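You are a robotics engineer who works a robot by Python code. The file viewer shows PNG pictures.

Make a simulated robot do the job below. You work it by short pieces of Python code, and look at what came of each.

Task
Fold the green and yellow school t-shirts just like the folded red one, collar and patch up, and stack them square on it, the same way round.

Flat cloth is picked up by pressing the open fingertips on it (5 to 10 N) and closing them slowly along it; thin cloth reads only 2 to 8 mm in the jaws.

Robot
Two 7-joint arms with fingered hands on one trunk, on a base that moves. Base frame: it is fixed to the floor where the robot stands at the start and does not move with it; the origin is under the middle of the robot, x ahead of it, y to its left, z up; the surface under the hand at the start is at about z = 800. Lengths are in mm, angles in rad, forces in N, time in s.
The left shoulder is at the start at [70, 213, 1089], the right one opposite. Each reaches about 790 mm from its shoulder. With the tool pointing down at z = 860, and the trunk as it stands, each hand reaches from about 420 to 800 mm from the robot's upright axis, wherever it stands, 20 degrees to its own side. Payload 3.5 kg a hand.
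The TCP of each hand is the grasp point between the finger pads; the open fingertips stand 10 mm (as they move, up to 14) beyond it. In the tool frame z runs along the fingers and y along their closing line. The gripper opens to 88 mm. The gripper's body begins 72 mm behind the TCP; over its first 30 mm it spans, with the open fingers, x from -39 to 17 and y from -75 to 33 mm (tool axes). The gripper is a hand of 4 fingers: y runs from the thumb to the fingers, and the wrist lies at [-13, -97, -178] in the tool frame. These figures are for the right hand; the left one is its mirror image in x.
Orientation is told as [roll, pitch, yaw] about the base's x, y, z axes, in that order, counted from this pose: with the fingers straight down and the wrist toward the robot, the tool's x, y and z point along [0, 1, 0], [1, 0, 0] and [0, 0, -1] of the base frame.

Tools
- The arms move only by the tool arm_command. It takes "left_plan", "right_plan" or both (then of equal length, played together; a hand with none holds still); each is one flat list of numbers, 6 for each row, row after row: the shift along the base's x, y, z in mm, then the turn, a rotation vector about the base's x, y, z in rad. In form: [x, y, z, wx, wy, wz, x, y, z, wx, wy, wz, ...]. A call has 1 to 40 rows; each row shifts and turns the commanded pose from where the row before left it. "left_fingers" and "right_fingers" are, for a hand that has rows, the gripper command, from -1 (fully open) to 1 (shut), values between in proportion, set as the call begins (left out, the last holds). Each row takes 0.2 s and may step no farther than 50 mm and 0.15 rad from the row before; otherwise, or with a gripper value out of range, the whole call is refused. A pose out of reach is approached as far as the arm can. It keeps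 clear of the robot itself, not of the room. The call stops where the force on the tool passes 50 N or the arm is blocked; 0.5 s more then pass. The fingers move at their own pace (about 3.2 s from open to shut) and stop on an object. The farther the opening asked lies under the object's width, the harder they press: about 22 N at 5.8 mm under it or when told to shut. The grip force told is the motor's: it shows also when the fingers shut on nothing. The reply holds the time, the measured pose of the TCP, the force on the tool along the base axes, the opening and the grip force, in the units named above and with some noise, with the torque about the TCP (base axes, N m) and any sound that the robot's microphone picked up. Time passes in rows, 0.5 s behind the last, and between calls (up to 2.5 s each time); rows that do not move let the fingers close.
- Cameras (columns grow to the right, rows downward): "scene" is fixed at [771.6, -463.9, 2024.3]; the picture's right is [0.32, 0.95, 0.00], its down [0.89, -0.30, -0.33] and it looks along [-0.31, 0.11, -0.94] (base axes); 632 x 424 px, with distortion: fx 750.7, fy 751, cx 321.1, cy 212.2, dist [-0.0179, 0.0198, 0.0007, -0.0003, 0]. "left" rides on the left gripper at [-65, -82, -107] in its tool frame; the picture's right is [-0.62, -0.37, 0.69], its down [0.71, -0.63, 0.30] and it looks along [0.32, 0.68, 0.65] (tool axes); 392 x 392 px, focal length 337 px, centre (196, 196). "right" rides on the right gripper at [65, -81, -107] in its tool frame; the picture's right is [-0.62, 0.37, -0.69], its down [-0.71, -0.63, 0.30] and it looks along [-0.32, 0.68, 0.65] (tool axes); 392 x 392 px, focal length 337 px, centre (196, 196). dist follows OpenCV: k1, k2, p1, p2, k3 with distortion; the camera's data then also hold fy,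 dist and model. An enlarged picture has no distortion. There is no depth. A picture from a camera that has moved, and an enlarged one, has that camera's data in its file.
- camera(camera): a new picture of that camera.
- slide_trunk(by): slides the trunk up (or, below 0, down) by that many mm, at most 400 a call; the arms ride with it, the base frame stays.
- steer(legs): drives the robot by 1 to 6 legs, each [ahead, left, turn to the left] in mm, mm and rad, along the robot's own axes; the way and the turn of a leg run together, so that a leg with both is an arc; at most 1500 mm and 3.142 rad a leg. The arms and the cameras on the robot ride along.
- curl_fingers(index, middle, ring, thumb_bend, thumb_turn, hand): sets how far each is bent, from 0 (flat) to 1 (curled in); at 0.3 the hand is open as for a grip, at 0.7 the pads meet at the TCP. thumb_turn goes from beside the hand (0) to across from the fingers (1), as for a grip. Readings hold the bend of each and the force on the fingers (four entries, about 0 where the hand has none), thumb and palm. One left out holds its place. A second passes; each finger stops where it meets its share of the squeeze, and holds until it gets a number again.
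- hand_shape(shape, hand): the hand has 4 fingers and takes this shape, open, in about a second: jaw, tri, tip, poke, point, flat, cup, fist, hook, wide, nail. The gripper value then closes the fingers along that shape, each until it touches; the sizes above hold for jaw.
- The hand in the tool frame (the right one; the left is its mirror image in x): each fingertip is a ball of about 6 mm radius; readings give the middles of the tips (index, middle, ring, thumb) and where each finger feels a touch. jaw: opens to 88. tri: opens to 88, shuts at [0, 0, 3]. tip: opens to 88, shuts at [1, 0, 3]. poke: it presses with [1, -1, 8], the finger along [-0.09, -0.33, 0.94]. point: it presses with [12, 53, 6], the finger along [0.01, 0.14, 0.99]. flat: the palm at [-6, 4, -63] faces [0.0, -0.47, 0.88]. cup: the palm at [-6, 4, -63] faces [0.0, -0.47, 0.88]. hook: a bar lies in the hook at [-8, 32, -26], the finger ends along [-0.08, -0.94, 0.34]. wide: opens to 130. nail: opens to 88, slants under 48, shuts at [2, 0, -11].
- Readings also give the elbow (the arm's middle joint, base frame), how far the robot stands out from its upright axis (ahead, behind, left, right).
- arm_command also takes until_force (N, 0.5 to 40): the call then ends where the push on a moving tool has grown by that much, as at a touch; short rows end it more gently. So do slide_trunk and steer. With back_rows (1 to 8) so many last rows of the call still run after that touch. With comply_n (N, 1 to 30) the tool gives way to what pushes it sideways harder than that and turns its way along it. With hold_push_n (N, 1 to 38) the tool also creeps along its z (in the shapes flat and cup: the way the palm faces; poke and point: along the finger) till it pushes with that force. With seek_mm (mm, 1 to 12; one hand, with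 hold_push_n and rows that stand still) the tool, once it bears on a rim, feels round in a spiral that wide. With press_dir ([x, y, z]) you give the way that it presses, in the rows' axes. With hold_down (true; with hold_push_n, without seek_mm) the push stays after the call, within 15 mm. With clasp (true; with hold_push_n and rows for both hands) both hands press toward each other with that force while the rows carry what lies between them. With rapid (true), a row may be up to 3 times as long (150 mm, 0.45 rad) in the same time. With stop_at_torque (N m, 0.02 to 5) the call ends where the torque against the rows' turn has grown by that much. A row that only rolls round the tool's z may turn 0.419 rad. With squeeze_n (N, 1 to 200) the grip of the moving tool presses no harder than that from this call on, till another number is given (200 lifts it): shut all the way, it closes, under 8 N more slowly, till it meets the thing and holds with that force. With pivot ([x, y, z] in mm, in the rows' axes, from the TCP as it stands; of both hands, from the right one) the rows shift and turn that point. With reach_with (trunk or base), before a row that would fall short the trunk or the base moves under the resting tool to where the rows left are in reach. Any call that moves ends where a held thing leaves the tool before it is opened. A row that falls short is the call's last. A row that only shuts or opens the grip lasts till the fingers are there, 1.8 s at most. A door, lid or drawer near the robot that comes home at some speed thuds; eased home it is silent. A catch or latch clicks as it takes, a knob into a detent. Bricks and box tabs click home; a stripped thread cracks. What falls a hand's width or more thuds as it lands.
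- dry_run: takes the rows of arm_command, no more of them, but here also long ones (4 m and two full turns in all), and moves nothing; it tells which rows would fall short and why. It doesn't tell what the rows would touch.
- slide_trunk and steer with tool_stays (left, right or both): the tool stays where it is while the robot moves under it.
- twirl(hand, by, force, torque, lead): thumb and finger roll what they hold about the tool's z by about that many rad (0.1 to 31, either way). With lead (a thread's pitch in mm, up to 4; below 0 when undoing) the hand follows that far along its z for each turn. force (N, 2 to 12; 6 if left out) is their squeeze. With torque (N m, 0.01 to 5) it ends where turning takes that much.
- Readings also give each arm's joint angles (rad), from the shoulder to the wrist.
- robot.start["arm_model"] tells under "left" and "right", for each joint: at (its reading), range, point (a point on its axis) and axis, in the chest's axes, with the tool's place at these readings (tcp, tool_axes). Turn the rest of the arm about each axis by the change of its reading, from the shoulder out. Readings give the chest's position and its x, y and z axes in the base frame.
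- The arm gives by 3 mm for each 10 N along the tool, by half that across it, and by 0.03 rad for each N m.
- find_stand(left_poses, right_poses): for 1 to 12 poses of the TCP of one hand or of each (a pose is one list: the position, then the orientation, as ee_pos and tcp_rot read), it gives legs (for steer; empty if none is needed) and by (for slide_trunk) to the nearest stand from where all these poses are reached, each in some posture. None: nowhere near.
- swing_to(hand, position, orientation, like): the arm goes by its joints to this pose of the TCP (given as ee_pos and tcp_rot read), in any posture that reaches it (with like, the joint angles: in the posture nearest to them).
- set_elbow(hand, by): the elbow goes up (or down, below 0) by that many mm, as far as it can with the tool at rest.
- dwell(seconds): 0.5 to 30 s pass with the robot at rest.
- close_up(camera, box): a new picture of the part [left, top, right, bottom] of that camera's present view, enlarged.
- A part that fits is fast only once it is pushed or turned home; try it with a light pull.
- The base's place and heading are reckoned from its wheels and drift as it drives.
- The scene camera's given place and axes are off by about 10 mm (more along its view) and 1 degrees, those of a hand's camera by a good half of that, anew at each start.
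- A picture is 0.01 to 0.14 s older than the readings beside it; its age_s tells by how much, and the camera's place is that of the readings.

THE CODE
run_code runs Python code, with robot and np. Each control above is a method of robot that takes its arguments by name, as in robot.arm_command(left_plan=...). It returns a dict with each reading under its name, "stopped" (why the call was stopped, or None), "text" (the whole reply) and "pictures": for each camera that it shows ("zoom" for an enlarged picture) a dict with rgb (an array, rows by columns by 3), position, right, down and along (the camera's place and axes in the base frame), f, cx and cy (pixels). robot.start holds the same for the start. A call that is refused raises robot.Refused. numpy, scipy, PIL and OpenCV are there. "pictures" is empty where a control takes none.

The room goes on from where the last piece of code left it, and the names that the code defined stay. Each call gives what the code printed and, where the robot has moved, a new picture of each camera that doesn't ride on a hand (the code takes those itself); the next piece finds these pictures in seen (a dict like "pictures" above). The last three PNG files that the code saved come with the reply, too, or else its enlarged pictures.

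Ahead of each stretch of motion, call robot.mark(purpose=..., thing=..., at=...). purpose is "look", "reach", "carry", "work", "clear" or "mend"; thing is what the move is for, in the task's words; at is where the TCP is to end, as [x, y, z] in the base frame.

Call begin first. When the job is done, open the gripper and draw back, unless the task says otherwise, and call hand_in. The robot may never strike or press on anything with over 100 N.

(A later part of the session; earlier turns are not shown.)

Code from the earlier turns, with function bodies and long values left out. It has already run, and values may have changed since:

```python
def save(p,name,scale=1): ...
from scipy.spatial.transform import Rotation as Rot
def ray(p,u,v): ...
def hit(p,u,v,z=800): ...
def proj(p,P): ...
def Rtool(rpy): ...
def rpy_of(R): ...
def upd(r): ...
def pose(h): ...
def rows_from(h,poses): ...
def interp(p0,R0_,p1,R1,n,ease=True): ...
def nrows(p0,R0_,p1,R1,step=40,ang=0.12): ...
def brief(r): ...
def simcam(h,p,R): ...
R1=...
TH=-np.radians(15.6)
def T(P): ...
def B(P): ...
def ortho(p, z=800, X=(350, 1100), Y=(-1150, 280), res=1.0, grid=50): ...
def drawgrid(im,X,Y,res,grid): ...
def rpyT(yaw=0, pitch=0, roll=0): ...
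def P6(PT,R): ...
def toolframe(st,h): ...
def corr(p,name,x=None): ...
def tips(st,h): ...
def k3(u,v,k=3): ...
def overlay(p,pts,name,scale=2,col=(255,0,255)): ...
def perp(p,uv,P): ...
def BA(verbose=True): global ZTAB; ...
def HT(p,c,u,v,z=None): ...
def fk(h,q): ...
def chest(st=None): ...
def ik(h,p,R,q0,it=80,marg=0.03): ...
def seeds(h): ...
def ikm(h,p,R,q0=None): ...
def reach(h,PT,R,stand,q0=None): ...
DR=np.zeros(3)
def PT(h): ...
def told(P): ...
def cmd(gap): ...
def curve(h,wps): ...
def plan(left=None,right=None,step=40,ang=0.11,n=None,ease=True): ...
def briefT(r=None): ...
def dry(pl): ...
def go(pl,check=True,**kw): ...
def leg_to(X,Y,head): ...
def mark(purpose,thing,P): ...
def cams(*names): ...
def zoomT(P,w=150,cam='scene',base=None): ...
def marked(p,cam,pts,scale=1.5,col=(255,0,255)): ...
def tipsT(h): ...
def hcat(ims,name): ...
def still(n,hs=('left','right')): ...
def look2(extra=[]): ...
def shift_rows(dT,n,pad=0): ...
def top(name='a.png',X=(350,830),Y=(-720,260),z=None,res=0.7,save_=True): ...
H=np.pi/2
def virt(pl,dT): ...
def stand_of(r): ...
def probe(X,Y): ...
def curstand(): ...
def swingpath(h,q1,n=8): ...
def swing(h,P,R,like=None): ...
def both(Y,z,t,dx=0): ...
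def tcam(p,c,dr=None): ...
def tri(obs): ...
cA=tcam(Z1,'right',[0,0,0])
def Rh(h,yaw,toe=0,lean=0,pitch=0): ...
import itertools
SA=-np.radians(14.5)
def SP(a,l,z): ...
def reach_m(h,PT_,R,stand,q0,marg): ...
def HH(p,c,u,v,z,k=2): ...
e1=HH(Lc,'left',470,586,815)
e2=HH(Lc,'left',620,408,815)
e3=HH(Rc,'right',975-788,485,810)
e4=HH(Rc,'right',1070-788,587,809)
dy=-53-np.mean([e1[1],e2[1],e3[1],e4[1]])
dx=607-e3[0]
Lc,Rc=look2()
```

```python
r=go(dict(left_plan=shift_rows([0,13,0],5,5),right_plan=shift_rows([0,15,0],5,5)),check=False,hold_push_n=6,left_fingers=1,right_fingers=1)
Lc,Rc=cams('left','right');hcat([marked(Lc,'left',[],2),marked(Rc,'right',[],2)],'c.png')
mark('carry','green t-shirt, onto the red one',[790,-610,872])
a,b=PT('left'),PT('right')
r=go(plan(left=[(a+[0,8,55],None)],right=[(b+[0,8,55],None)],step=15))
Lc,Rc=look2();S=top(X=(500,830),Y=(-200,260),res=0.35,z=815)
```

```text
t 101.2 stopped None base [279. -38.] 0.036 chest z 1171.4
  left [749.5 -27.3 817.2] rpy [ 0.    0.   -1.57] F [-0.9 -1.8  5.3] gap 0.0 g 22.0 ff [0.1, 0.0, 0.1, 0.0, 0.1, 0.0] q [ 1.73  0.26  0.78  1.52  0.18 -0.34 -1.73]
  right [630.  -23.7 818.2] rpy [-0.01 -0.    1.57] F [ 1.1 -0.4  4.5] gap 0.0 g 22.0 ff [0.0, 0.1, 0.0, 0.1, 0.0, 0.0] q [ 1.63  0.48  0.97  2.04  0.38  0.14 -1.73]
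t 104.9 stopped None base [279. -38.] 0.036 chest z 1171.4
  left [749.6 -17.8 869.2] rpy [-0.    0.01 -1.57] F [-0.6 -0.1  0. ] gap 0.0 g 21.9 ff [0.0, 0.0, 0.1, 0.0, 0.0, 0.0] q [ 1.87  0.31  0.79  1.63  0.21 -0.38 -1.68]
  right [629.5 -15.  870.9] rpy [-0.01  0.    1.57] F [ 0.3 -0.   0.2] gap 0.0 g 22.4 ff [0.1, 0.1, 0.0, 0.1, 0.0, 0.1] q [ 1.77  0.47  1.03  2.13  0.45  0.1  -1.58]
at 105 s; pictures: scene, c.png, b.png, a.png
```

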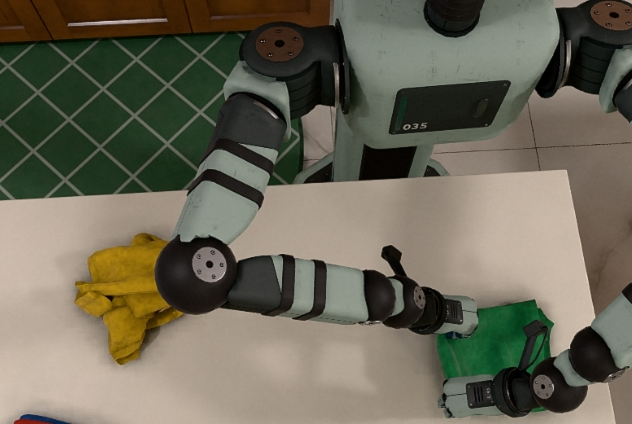

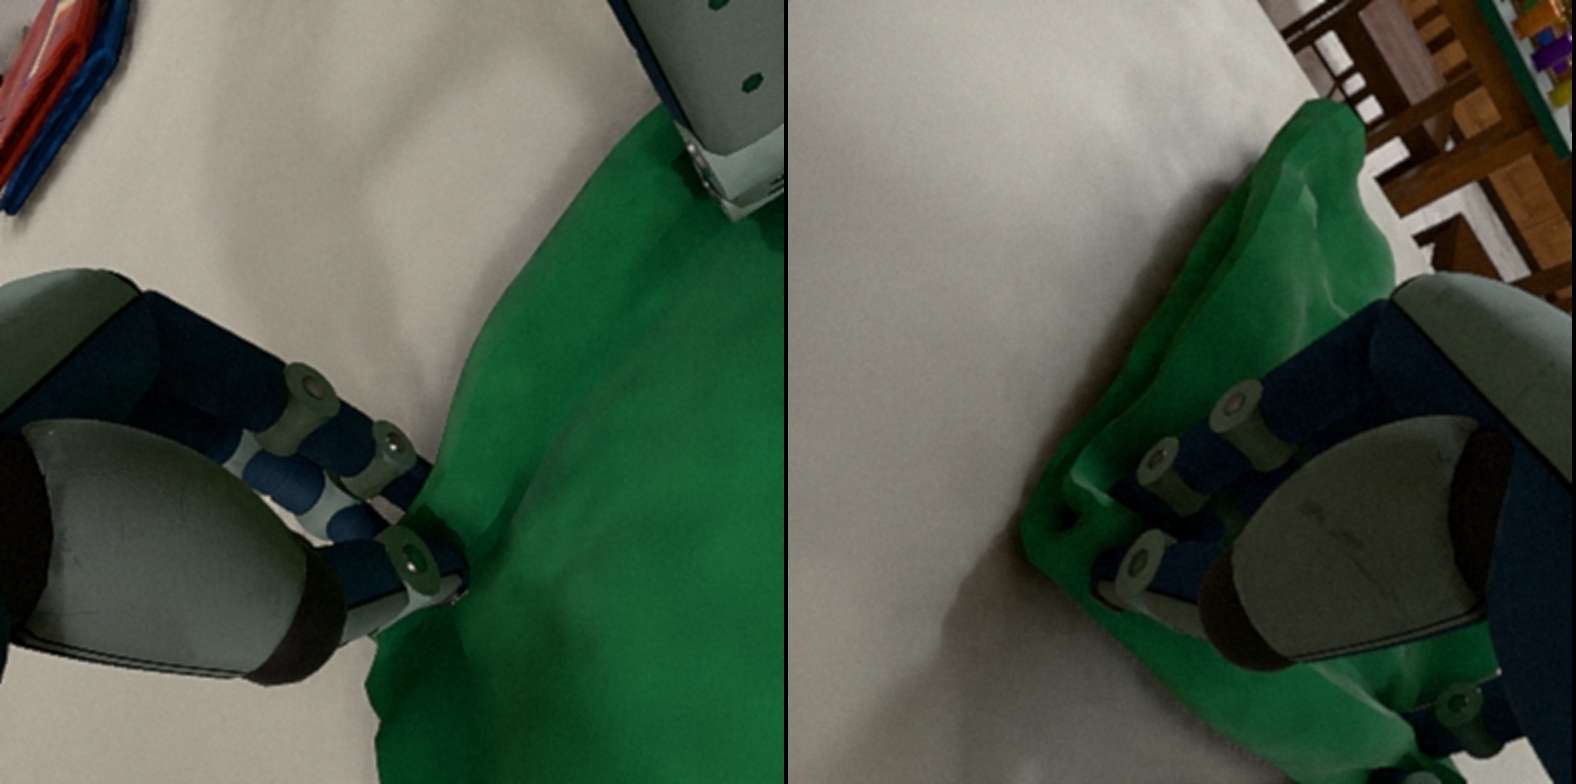

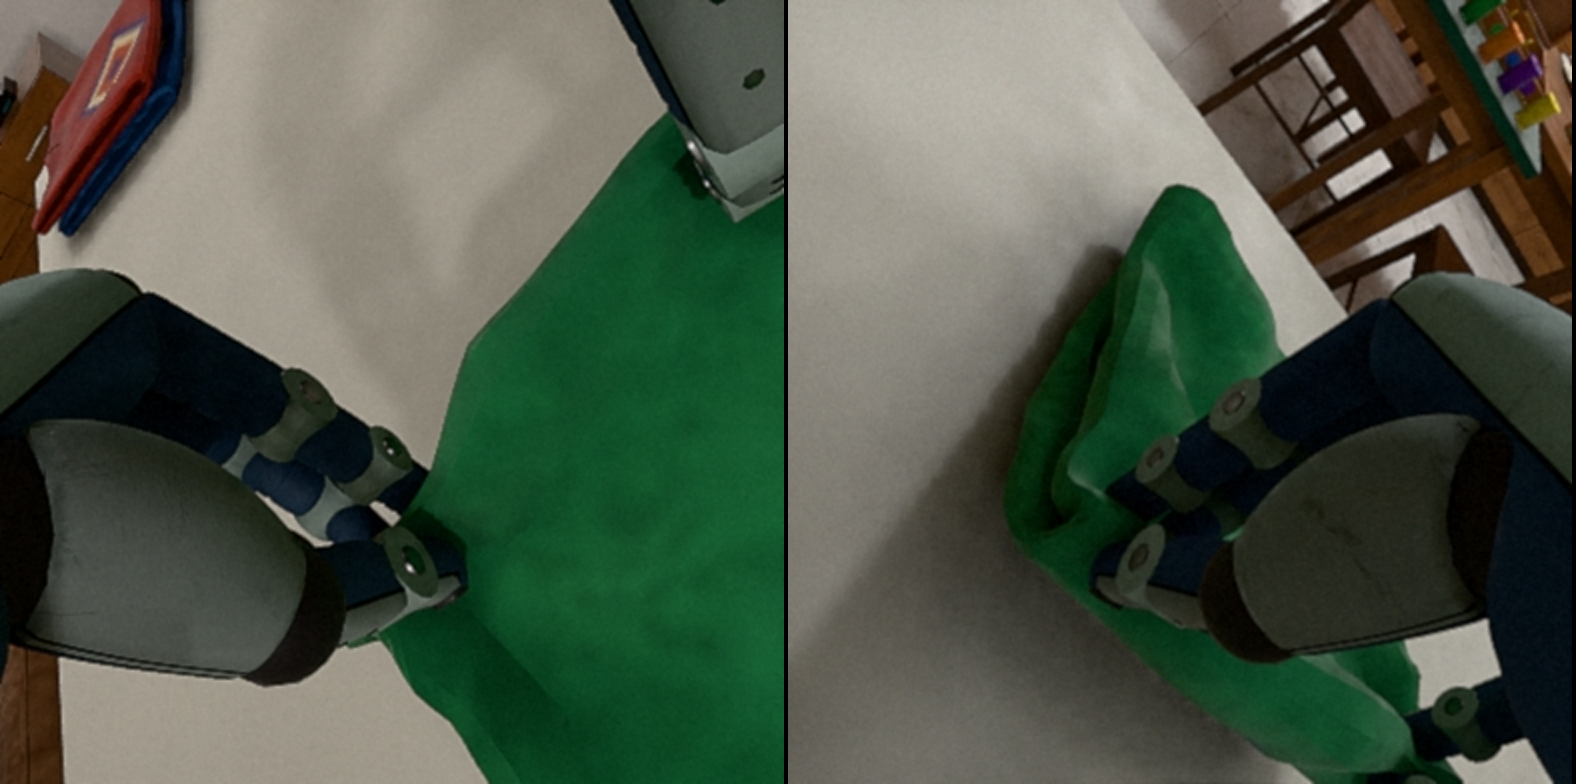

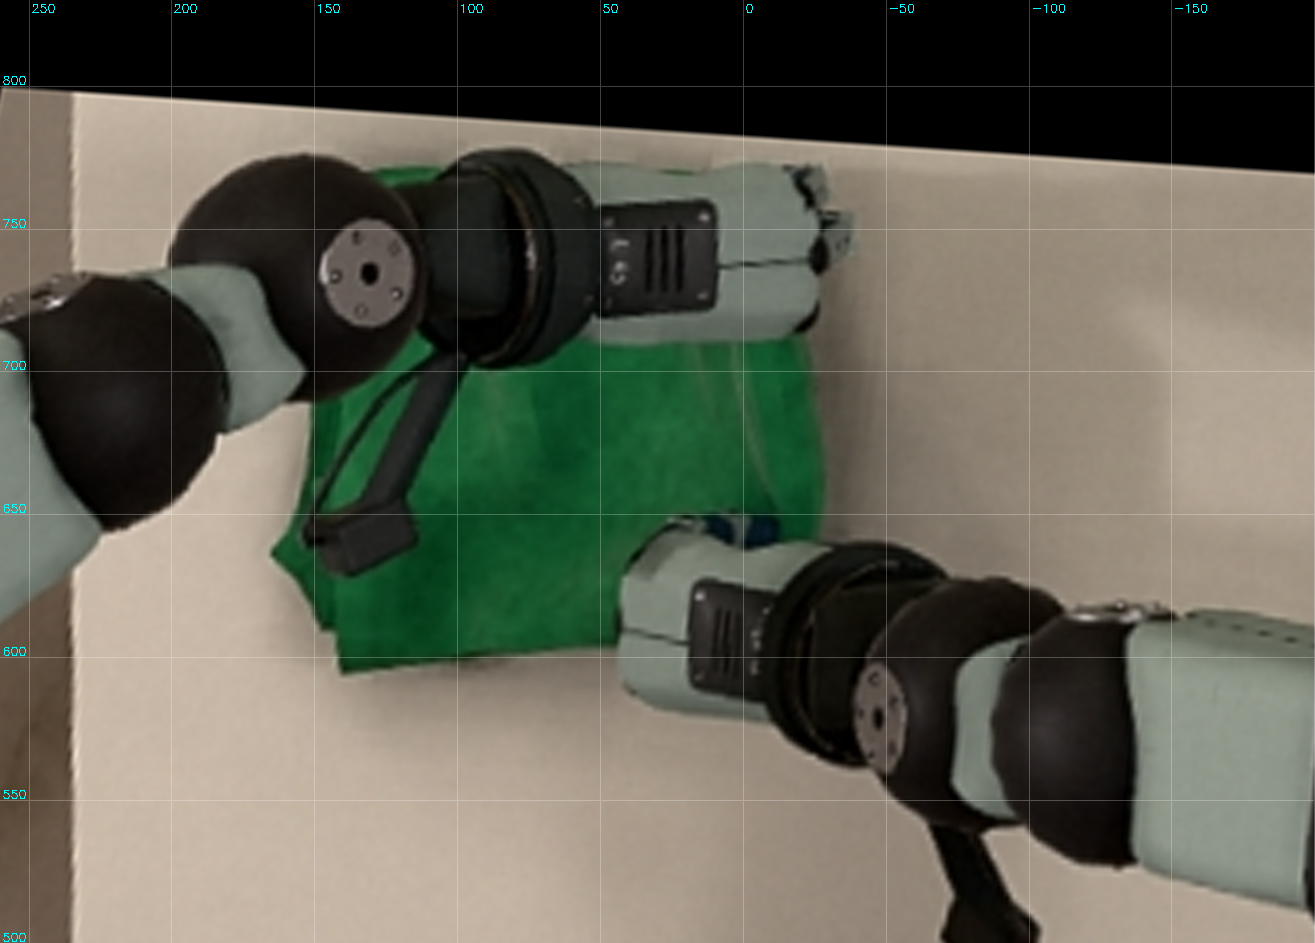

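```python
W=[(15,930),(55,985),(85,1030),(80,1075)]
r=go(plan(left=[([750,y-2,z],None) for y,z in W],right=[([629,y+2,z],None) for y,z in W],step=25))
Lc,Rc=look2();zz=zoomT([690,80,950],200);save(zz,'a.png',1.5)
```

```text
t 108.7 stopped None base [279. -38.] 0.036 chest z 1169.7
  left [ 750.3   77.6 1074.1] rpy [ 0.    0.01 -1.57] F [-0.5  0.2 -0.6] gap 0.0 g 22.1 ff [0.1, 0.0, 0.0, 0.0, 0.1, 0.0] q [ 2.39  0.58  0.78  1.72  0.38 -0.84 -1.63]
  right [ 629.1   81.5 1075. ] rpy [-0.    0.    1.57] F [ 0.5 -0.1  0.1] gap 0.0 g 22.5 ff [0.0, 0.1, 0.1, 0.1, 0.1, 0.1] q [ 2.17  0.25  1.41  1.95  0.67 -0.31 -1.11]
at 110 s; pictures: scene, b.png, a.png
```

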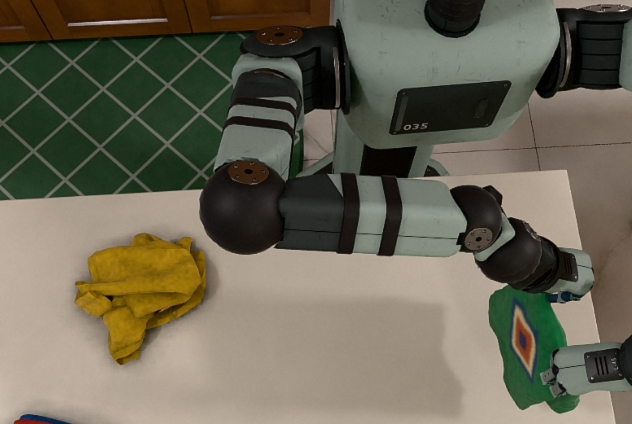

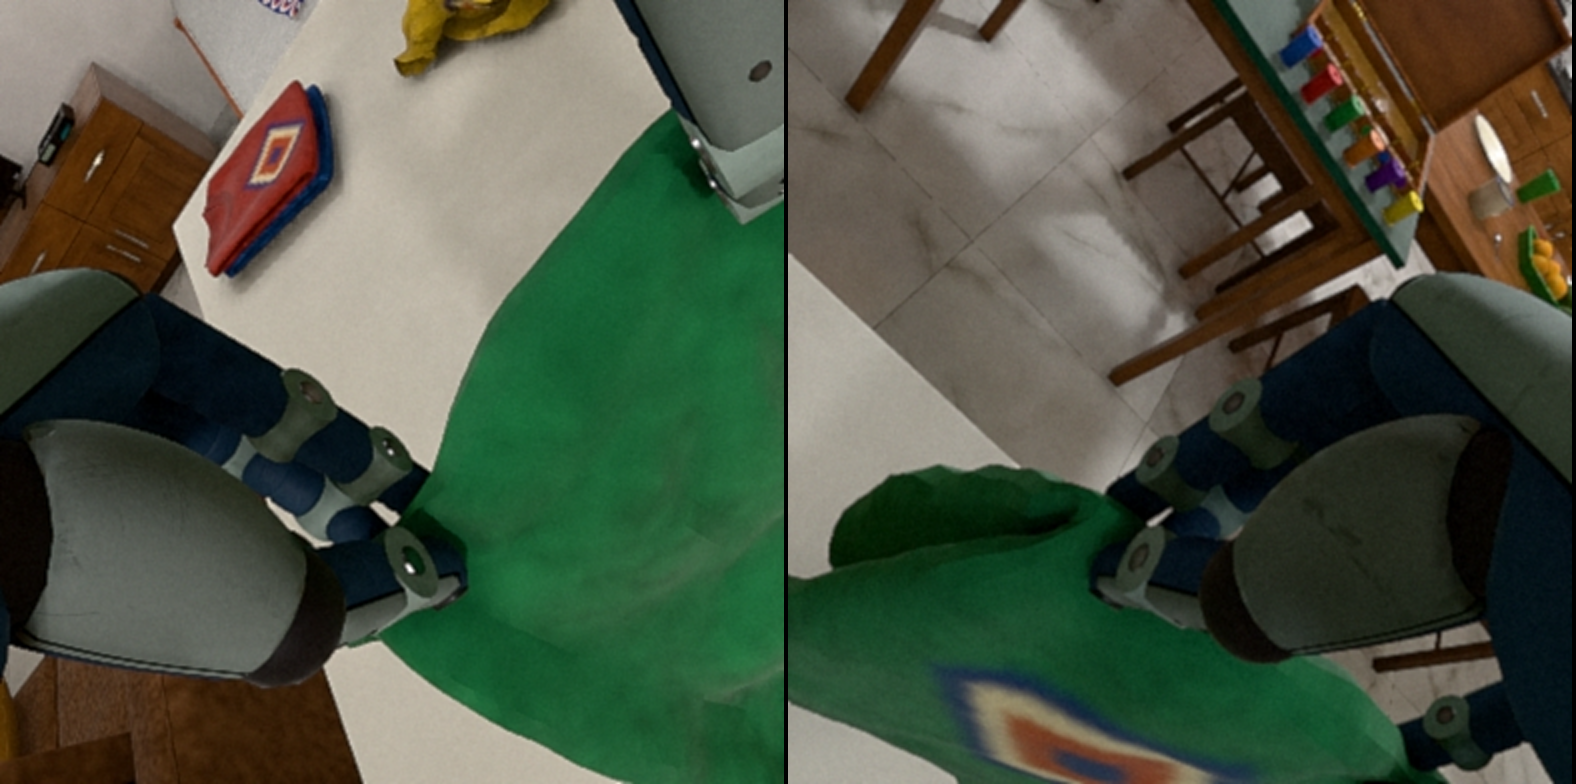

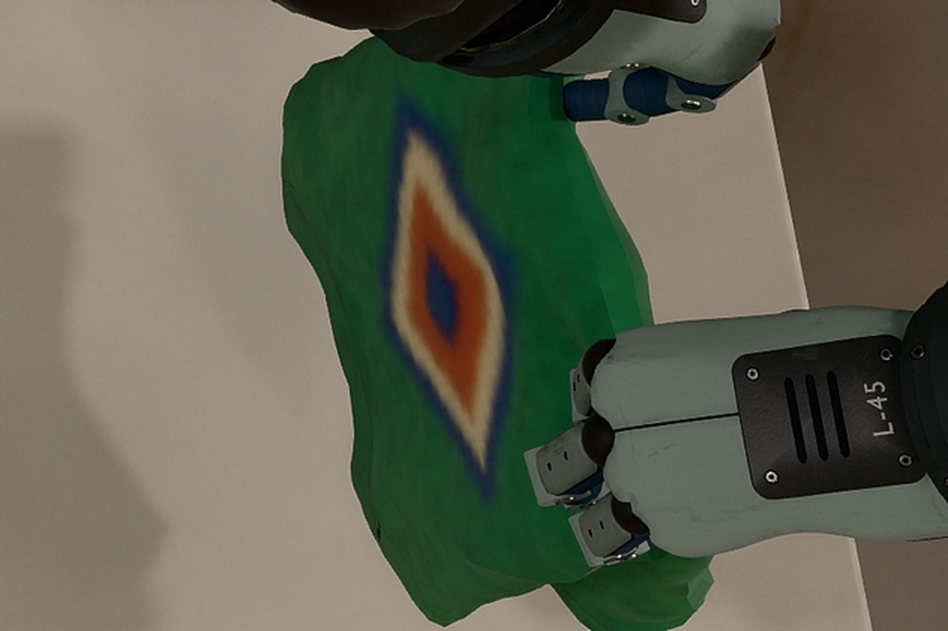

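```python
for stand in [(345,-470,0.05,1170),(345,-470,0.15,1170),(345,-470,0.05,1220)]:
    o=[]
    for h,l,yaw,sg,q in(('left',60,SA,-1,[1.9,-0.1,1,1.3,0.6,0.5,-0.3]),('right',-60,SA+np.pi,1,[2.1,0,-0.6,1,-1.1,-1,-2])):
        for a,z,t in[(260,1090,0.75),(240,1040,0.75),(120,1010,0.7),(15,875,0.7)]:
            q,e,pts=reach_m(h,SP(a,l,z),rpyT(yaw,sg*t),stand,q,0.08);o.append(round(e))
    print(stand,o)
r=upd(robot.steer(legs=[leg_to(285,-330,0.04),[55,-140,0.03]]));briefT(r)
Lc,Rc=look2();zz=zoomT((PT('left')+PT('right'))/2-[0,0,100],220);save(zz,'a.png',1.5)
```

```text
(345, -470, 0.05, 1170) [0, 0, 0, 0, 0, 0, 0, 0]
(345, -470, 0.15, 1170) [0, 0, 0, 0, 0, 0, 0, 0]
(345, -470, 0.05, 1220) [0, 0, 0, 0, 0, 0, 0, 0]
t 113.3 stopped None base [ 339. -458.] 0.076 chest z 1172.4
  left [ 806.9 -330.  1076.1] rpy [ 0.    0.01 -1.54] F [-0.4  0.3 -0.5] gap 0.0 g 22.4 ff [0.1, 0.0, 0.1, 0.1, 0.1, 0.1] q [ 2.46  0.63  0.78  1.84  0.4  -0.78 -1.61]
  right [ 686.9 -330.7 1076. ] rpy [-0.    0.    1.61] F [0.3 0.2 0. ] gap 0.0 g 22.1 ff [0.0, 0.1, 0.0, 0.1, 0.1, 0.0] q [ 2.2   0.26  1.44  2.03  0.68 -0.28 -1.04]
at 115 s; pictures: scene, b.png, a.png
```

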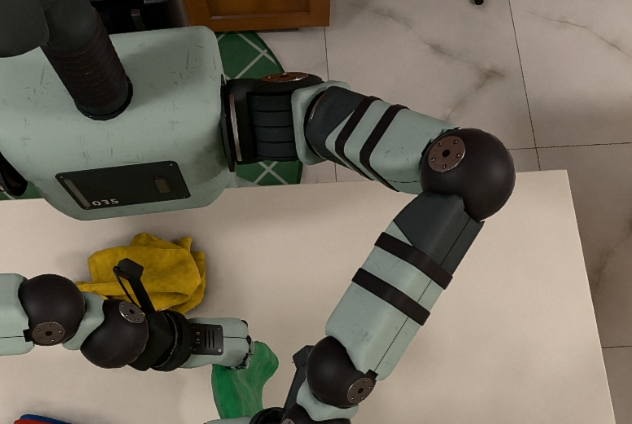

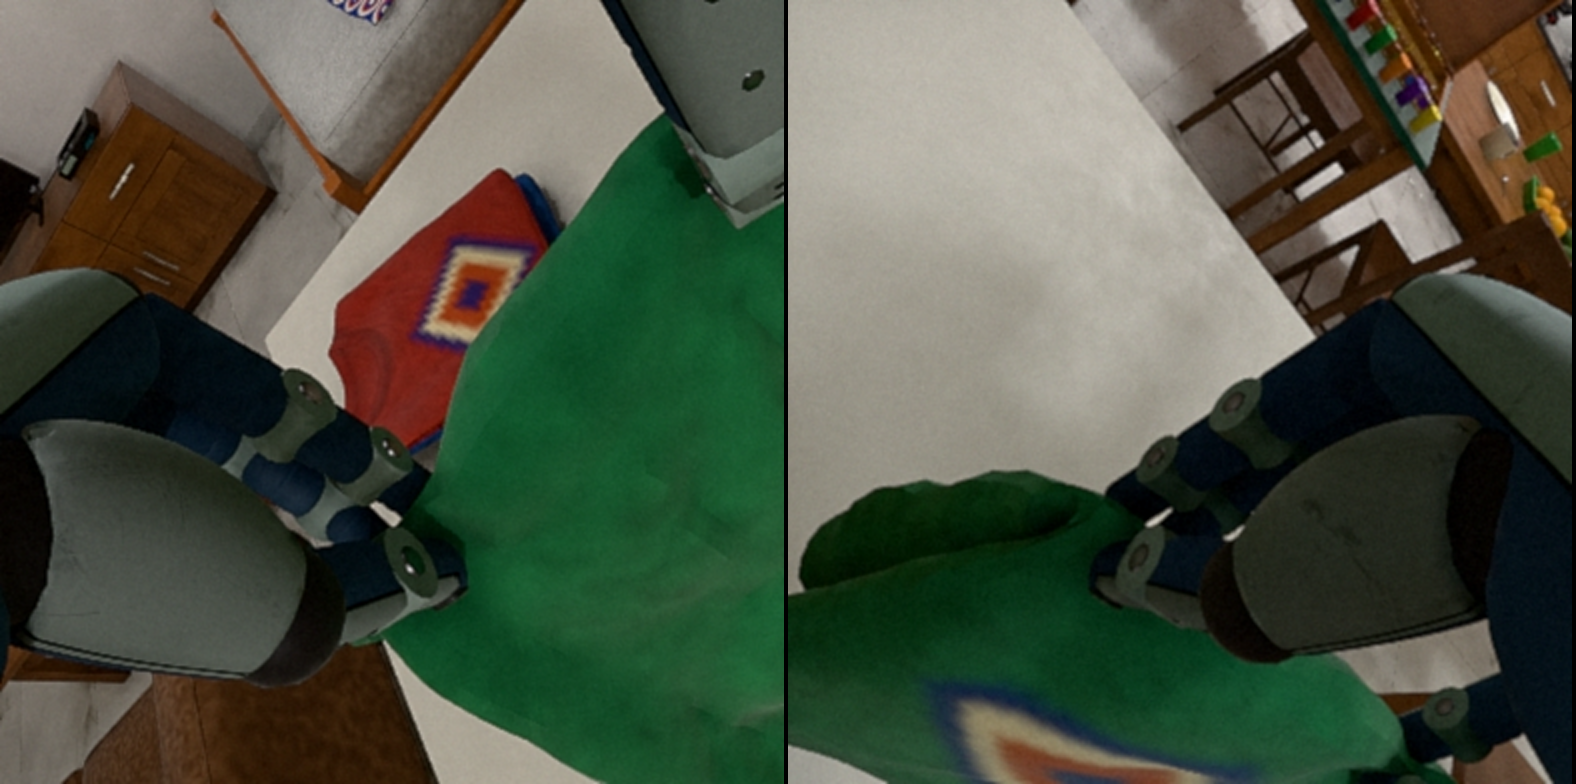

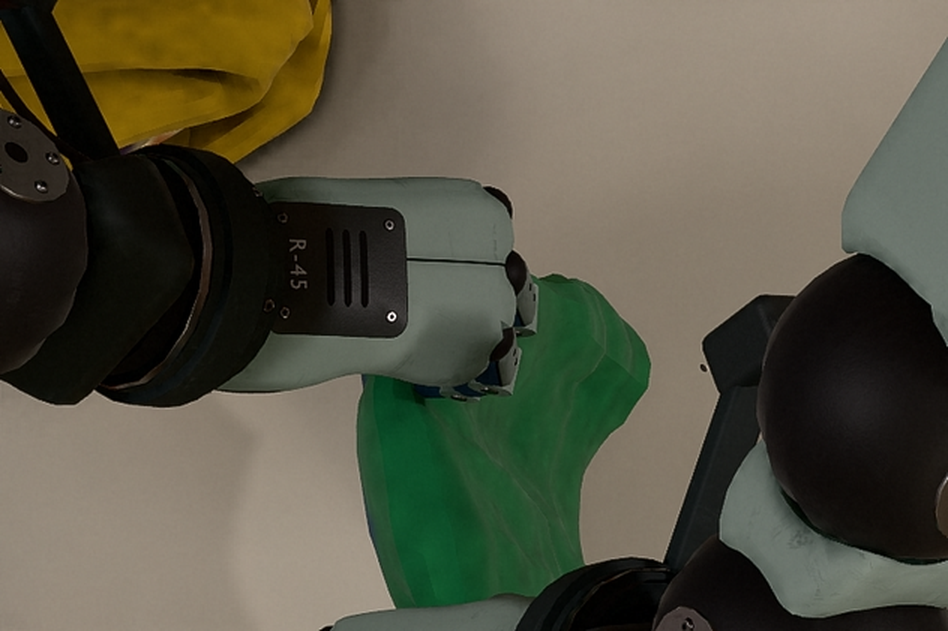

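```python
Lst=Lc
for z in (880,900,920): print(z,T(hit(corr(zz,'scene'),*k3(650,370,1.5),z)).round(),T(hit(corr(zz,'scene'),*k3(580,500,1.5),z)).round())
for z in (838,843):
  for nm,a,b in[('patch',(380,438),(472,295)),('top',(462,312),(413,342)),('right',(540,535),(450,236)),('NR',(552,708),(501,169)),('FR',(700,345),(336,303)),('neckR',(640,243),(328,355))]:
    print(z,nm,T(hit(cA,*k3(*a,2),z)).round(),HH(Lc,'left',*b,z).round())
print(HH(Lc,'left',265,343,802).round(),HT(R1,'right',*k3(434,140,2),z=802).round())
```

```text
880 [ 681. -277.  880.] [ 724. -304.  880.]
900 [ 684. -277.  900.] [ 727. -302.  900.]
920 [ 688. -276.  920.] [ 729. -301.  920.]
838 patch [ 814. -611.  838.] [ 822. -607.  838.]
838 top [ 875. -634.  838.] [ 881. -621.  838.]
838 right [ 801. -673.  838.] [ 807. -670.  838.]
838 NR [ 739. -684.  838.] [ 745. -676.  838.]
838 FR [ 914. -738.  838.] [ 924. -732.  838.]
838 neckR [ 947. -706.  838.] [ 956. -692.  838.]
843 patch [ 810. -610.  843.] [ 820. -602.  843.]
843 top [ 871. -632.  843.] [ 878. -616.  843.]
843 right [ 798. -670.  843.] [ 806. -664.  843.]
843 NR [ 736. -681.  843.] [ 745. -669.  843.]
843 FR [ 910. -735.  843.] [ 922. -725.  843.]
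843 neckR [ 942. -703.  843.] [ 953. -686.  843.]
[1047. -839.  802.] [1039. -857.  802.]
at 115 s; pictures: none, as the robot has not moved
```

```python
SA=-np.radians(16.3);ax=np.array([np.cos(SA),np.sin(SA),0]);lat=np.array([-np.sin(SA),np.cos(SA),0]);F0=np.array([766,-594,0.])
def pair(c,yaw,t,half=60.3):
    l=np.array([-np.sin(yaw),np.cos(yaw),0]);c=np.array(c,float)
    return (c+half*l,rpyT(yaw,-t)),(c-half*l,rpyT(yaw+np.pi,t))
def gopair(W,**kw):
    st=kw.pop('step',30);n=kw.pop('n',None);es=kw.pop('ease',True)
    return go(plan(left=[w[0] for w in W],right=[w[1] for w in W],step=st,n=n,ease=es),**kw)
y0=-1.535
W=[pair([800,-410,1095],y0+(SA-y0)*0.25,0.1),pair([865,-495,1105],y0+(SA-y0)*0.5,0.3),pair([935,-580,1105],y0+(SA-y0)*0.75,0.5),pair(SP(250,0,1085),SA,0.7)]
r=gopair(W,step=30)
Lc,Rc=look2([SP(0,87,838),SP(0,-87,838),SP(195,87,835),SP(195,-87,835)])
```

```text
t 120.7 stopped None base [ 339. -458.] 0.076 chest z 1172.1
  left [1022.6 -611.2 1085.2] rpy [ 0.   -0.7  -0.28] F [-0.6 -4.3  0. ] gap 0.0 g 22.2 ff [0.0, 0.1, 0.0, 0.0, 0.0, 0.0] q [ 1.96 -0.23  1.14  1.17  0.57  0.68 -0.57]
  right [ 990.5 -725.4 1086.7] rpy [0.   0.69 2.86] F [ 0.2  3.4 -0.4] gap 0.0 g 22.4 ff [0.0, 0.0, 0.0, 0.0, 0.1, 0.0] q [ 2.44  0.08 -0.11  1.23 -0.   -1.14 -2.93]
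at 122 s; pictures: scene, b.png
```

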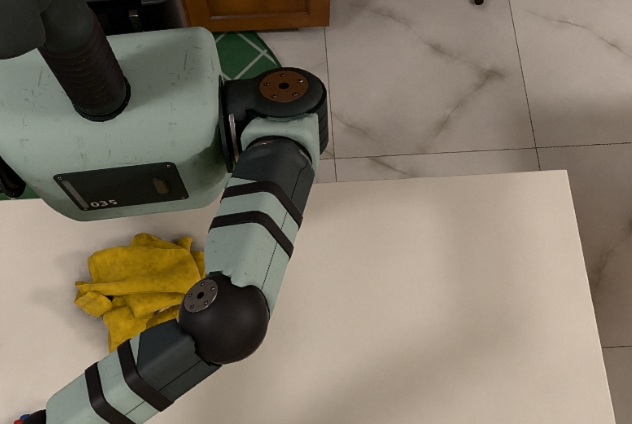

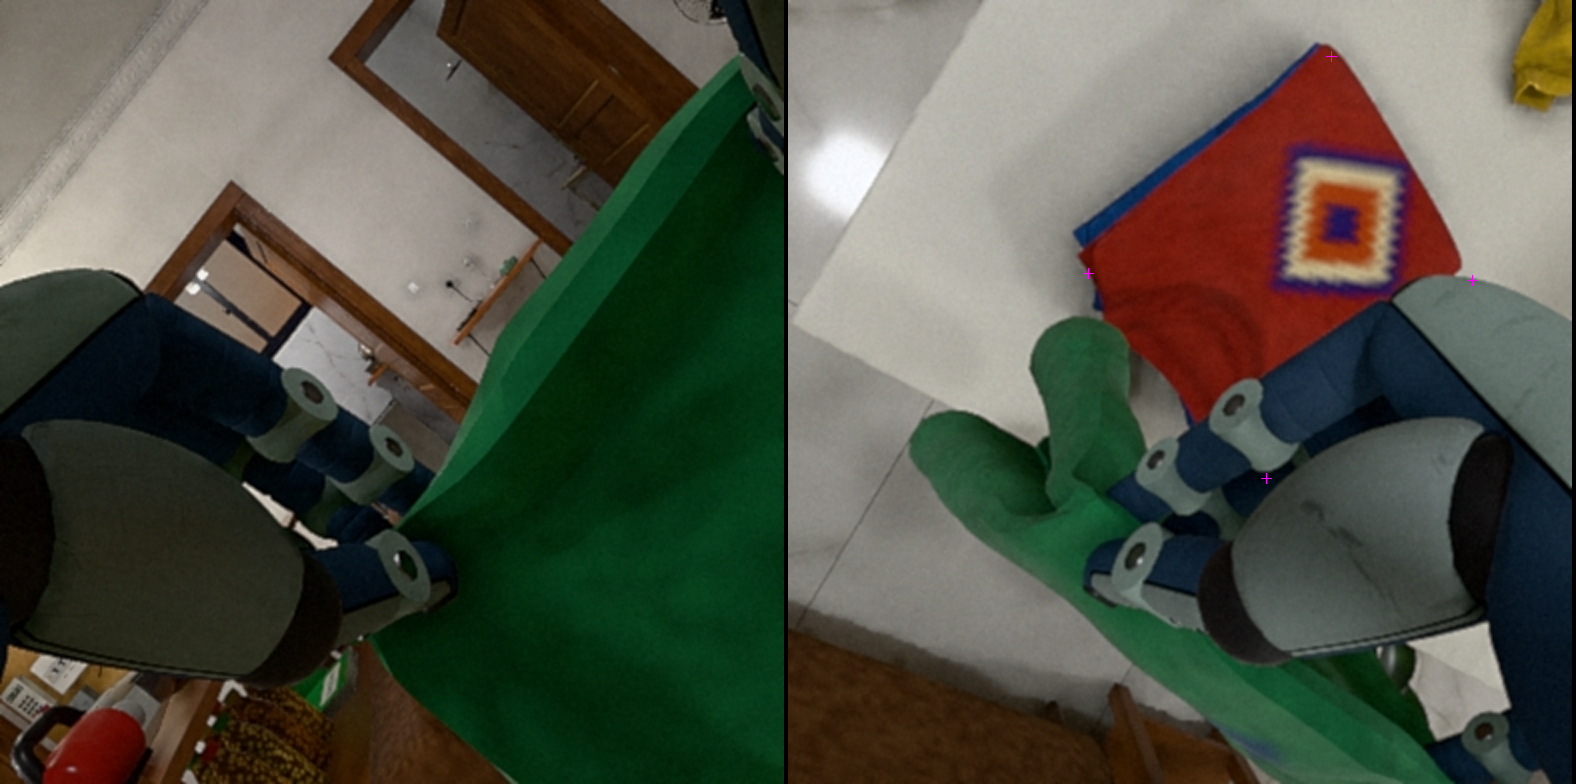

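```python
Rtop=Rc
def AL(P): d=np.array(P)-F0;return np.array([d@ax,d@lat,P[2]]).round(1)
cC=tcam(Rc,'right')
for nm,uv in dict(NR=(1322,44),NL=(1460,268),FR=(1083,255),patch=(1343,223),ptop=(1277,290),pbot=(1410,157),edge=(1398,152),side=(1200,160)).items(): print(nm,AL(HH(Rc,'right',uv[0]-788,uv[1],838)))
for z in(870,900,930): print(z,AL(HH(Rc,'right',1080-788,320,z)),AL(HH(Rc,'right',918-788,420,z-35)))
print(HH(Rc,'right',795-788,325,802).round())
Zt=robot.close_up(camera='right',box=[40,130,220,310])['pictures']['zoom'];save(Zt,'a.png',2)
```

```text
NR [  1.  -95.8 838. ]
NL [  2.5  73.9 838. ]
FR [190.8 -96.6 838. ]
patch [ 53.1  -5.8 838. ]
ptop [113.2  -3.3 838. ]
pbot [ -8.9  -7.4 838. ]
edge [ -3.8 -15.3 838. ]
side [103.3 -92.7 838. ]
870 [218.6 -75.8 870. ] [318.9 -89.1 835. ]
900 [220.7 -80.5 900. ] [313.1 -92.3 865. ]
930 [222.8 -85.2 930. ] [307.2 -95.6 895. ]
[1039. -849.  802.]
at 123 s; pictures: a.png
```

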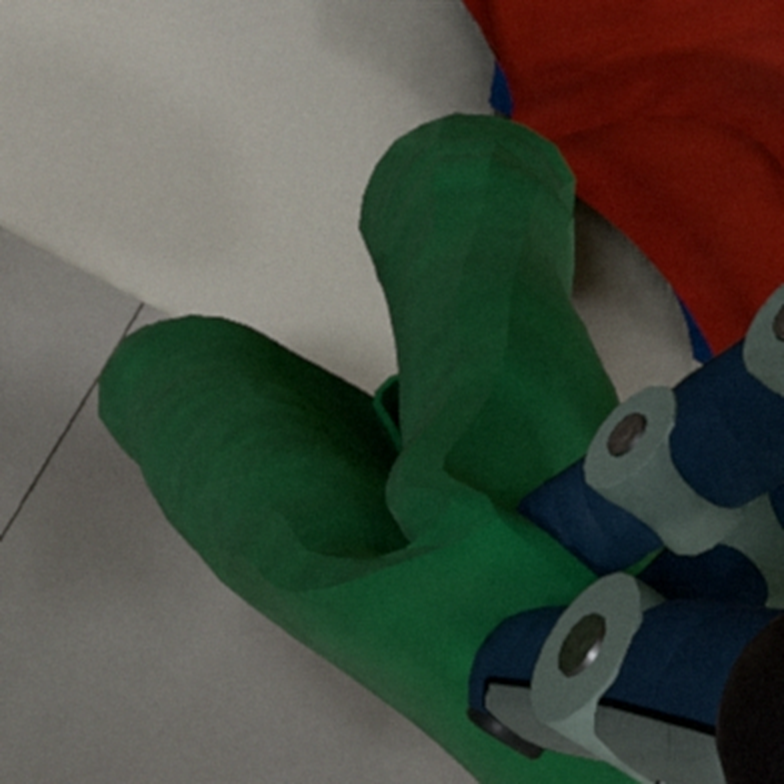

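```python
F0=F0-9*lat
W=[pair(SP(a,0,z),SA,0.7,58.5) for a,z in[(243,1050),(218,1030),(175,1018),(140,1005)]]
r=gopair(W,step=15)
CN=[SP(0,86,838),SP(0,-86,838),SP(192,86,835),SP(192,-86,835)]
Lc,Rc=look2(CN)
```

```text
t 125.5 stopped None base [ 339. -458.] 0.076 chest z 1172.3
  left [ 914.4 -583.5 1003.9] rpy [-0.   -0.7  -0.29] F [ 0.1 -2.9 -0.4] gap 0.0 g 21.5 ff [0.1, 0.0, 0.0, 0.0, 0.0, 0.0] q [ 1.81 -0.11  1.22  1.68  0.82  1.15 -0.35]
  right [ 881.2 -699.1 1003.8] rpy [0.01 0.7  2.86] F [ 0.4  2.1 -0.2] gap 0.0 g 21.9 ff [0.0, 0.0, 0.1, 0.0, 0.1, 0.0] q [ 2.6  -0.11 -0.24  1.88 -0.25 -0.65 -2.78]
at 126 s; pictures: scene, b.png
```

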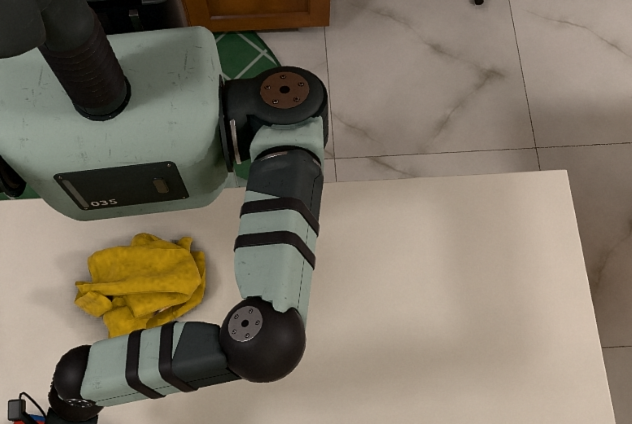

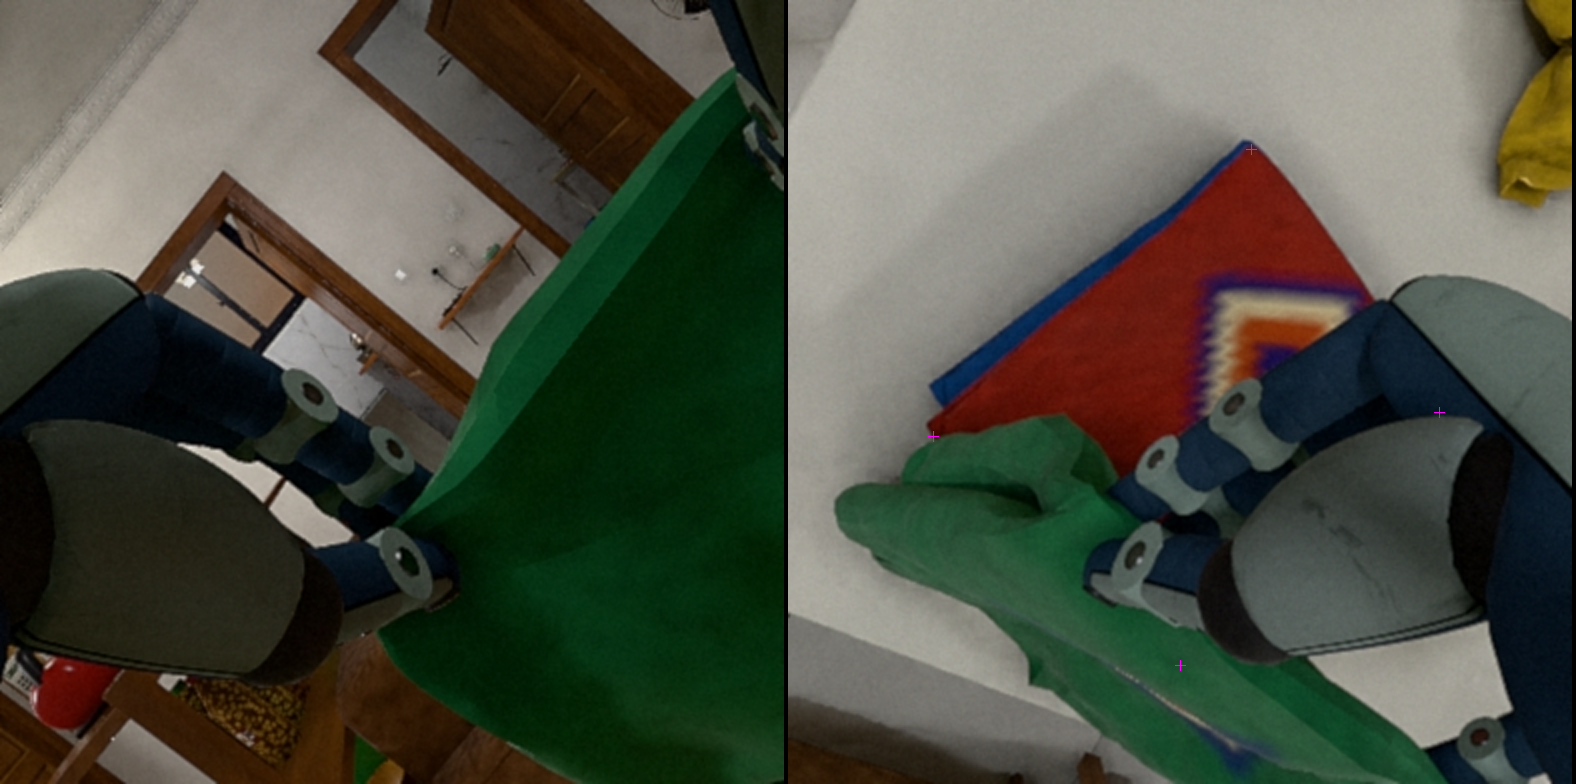

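```python
W=[pair(SP(a,0,z),SA,0.7,57) for a,z in[(100,988),(60,955),(30,912),(12,876)]]
r=gopair(W,step=16)
Lc,Rc=look2(CN);zz=zoomT([760,-620,850],160);save(zz,'a.png',1.5)
```

```text
t 129.8 stopped None base [ 339. -458.] 0.076 chest z 1172.2
  left [ 791.5 -548.8  875.4] rpy [ 0.   -0.7  -0.29] F [ 0.3 -1.1 -0.1] gap 0.0 g 22.1 ff [0.0, 0.0, 0.0, 0.0, 0.0, 0.0] q [ 1.36 -0.07  1.14  1.9   0.96  1.71 -0.28]
  right [ 758.1 -657.5  873.3] rpy [-0.    0.7   2.85] F [ 0.1 -0.1  0.2] gap 0.0 g 21.8 ff [0.1, 0.0, 0.1, 0.0, 0.0, 0.0] q [ 2.4  -0.21 -0.08  2.33 -0.18  0.   -2.69]
at 132 s; pictures: scene, b.png, a.png
```

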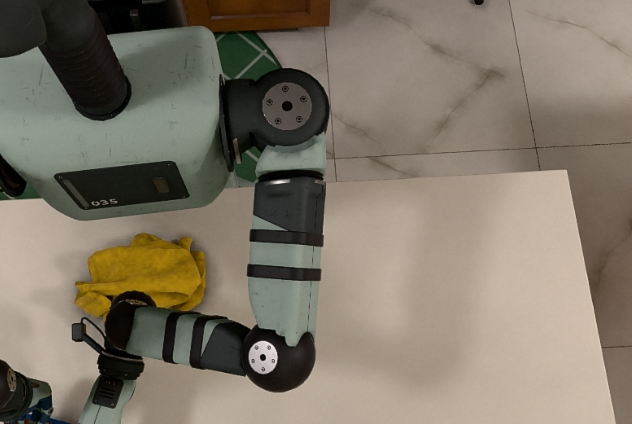

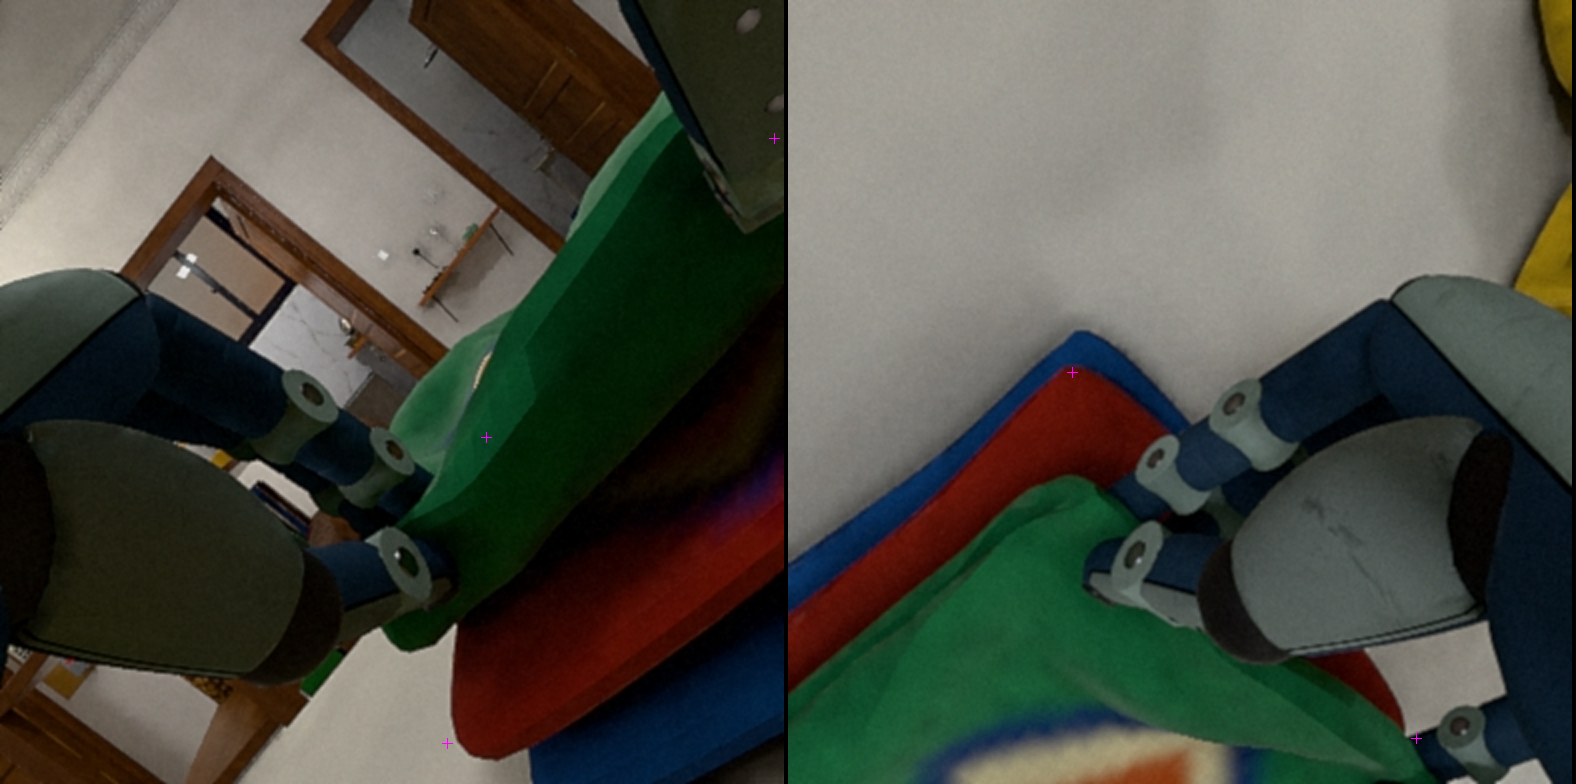

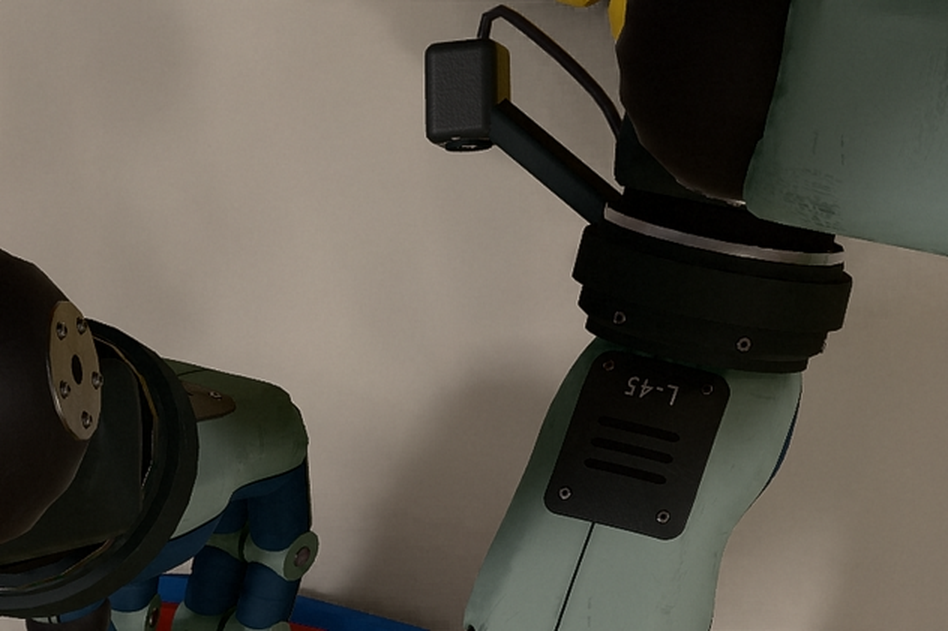

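```python
for z in (855,865): print(z,AL(HH(Rc,'right',1062-788,478,z)),AL(HH(Rc,'right',800-788,680,z-5)),AL(HH(Rc,'right',1290-788,660,z)),AL(HH(Rc,'right',1390-788,740,z)))
print('red',AL(HH(Rc,'right',1076-788,366,838)),AL(HH(Rc,'right',790-788,607,838)),AL(HH(Rc,'right',1404-788,720,836)))
print(tri([(tcam(Rc,'right'),k3(1402-788,735,2)),(tcam(Lc,'left'),k3(475,750,2))]))
print('left green corner ray',[AL(HH(Lc,'left',400,645,z)) for z in(855,860,865)])
```

```text
855 [ 18.5 -72.7 855. ] [ 92.6 -78.6 850. ] [ 10.6  11.  855. ] [  6.2  58.1 855. ]
865 [ 17.2 -75.9 865. ] [ 86.7 -81.3 860. ] [  9.8   2.3 865. ] [  5.7  46.3 865. ]
red [ -1.8 -86.4 838. ] [ 87.2 -90.2 838. ] [ -1.   78.8 836. ]
(array([ 790.5, -521. ,  831.9]), [1.0, 1.1])
left green corner ray [array([ 15.1,  84.8, 855. ]), array([  1.5,  75.3, 860. ]), array([-12.1,  65.8, 865. ])]
at 132 s; pictures: none, as the robot has not moved
```

```python
r=gopair([pair(SP(-1,-4,861),SA,0.7,57)],n=4)
mark('clear','green t-shirt on the stack',SP(-20,-4,866))
r=gopair([pair(SP(-18,-4,864),SA,0.7,57)],n=7,ease=False,left_fingers=cmd(34),right_fingers=cmd(34))
Lc,Rc=look2(CN)
```

```text
t 136.9 stopped None base [ 339. -458.] 0.076 chest z 1172.2
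  left [ 777.5 -551.4  861.4] rpy [-0.   -0.7  -0.28] F [ 1.5 -0.7  2.5] gap 0.0 g 22.2 ff [0.1, 0.0, 0.0, 0.0, 0.1, 0.1] q [ 1.31 -0.09  1.11  1.88  0.93  1.76 -0.29]
  right [ 745.3 -660.6  861.5] rpy [-0.    0.7   2.86] F [0.5 0.5 0.2] gap 0.0 g 22.0 ff [0.1, 0.0, 0.0, 0.1, 0.0, 0.1] q [ 2.36 -0.2  -0.09  2.35 -0.18  0.06 -2.7 ]
t 138.9 stopped None base [ 339. -458.] 0.076 chest z 1172.2
  left [ 760.3 -546.6  863.3] rpy [ 0.   -0.7  -0.28] F [ 0.5  0.  -0.4] gap 35.2 g 0.0 ff [0.1, 0.0, 0.0, 0.0, 0.0, 0.1] q [ 1.26 -0.06  1.14  1.94  0.92  1.82 -0.35]
  right [ 728.9 -656.9  863.9] rpy [-0.    0.7   2.86] F [-0.4 -0.5 -0.2] gap 34.5 g 0.1 ff [0.0, 0.1, 0.0, 0.1, 0.1, 0.1] q [ 2.38 -0.22 -0.07  2.41 -0.18  0.1  -2.69]
at 139 s; pictures: scene, b.png
```

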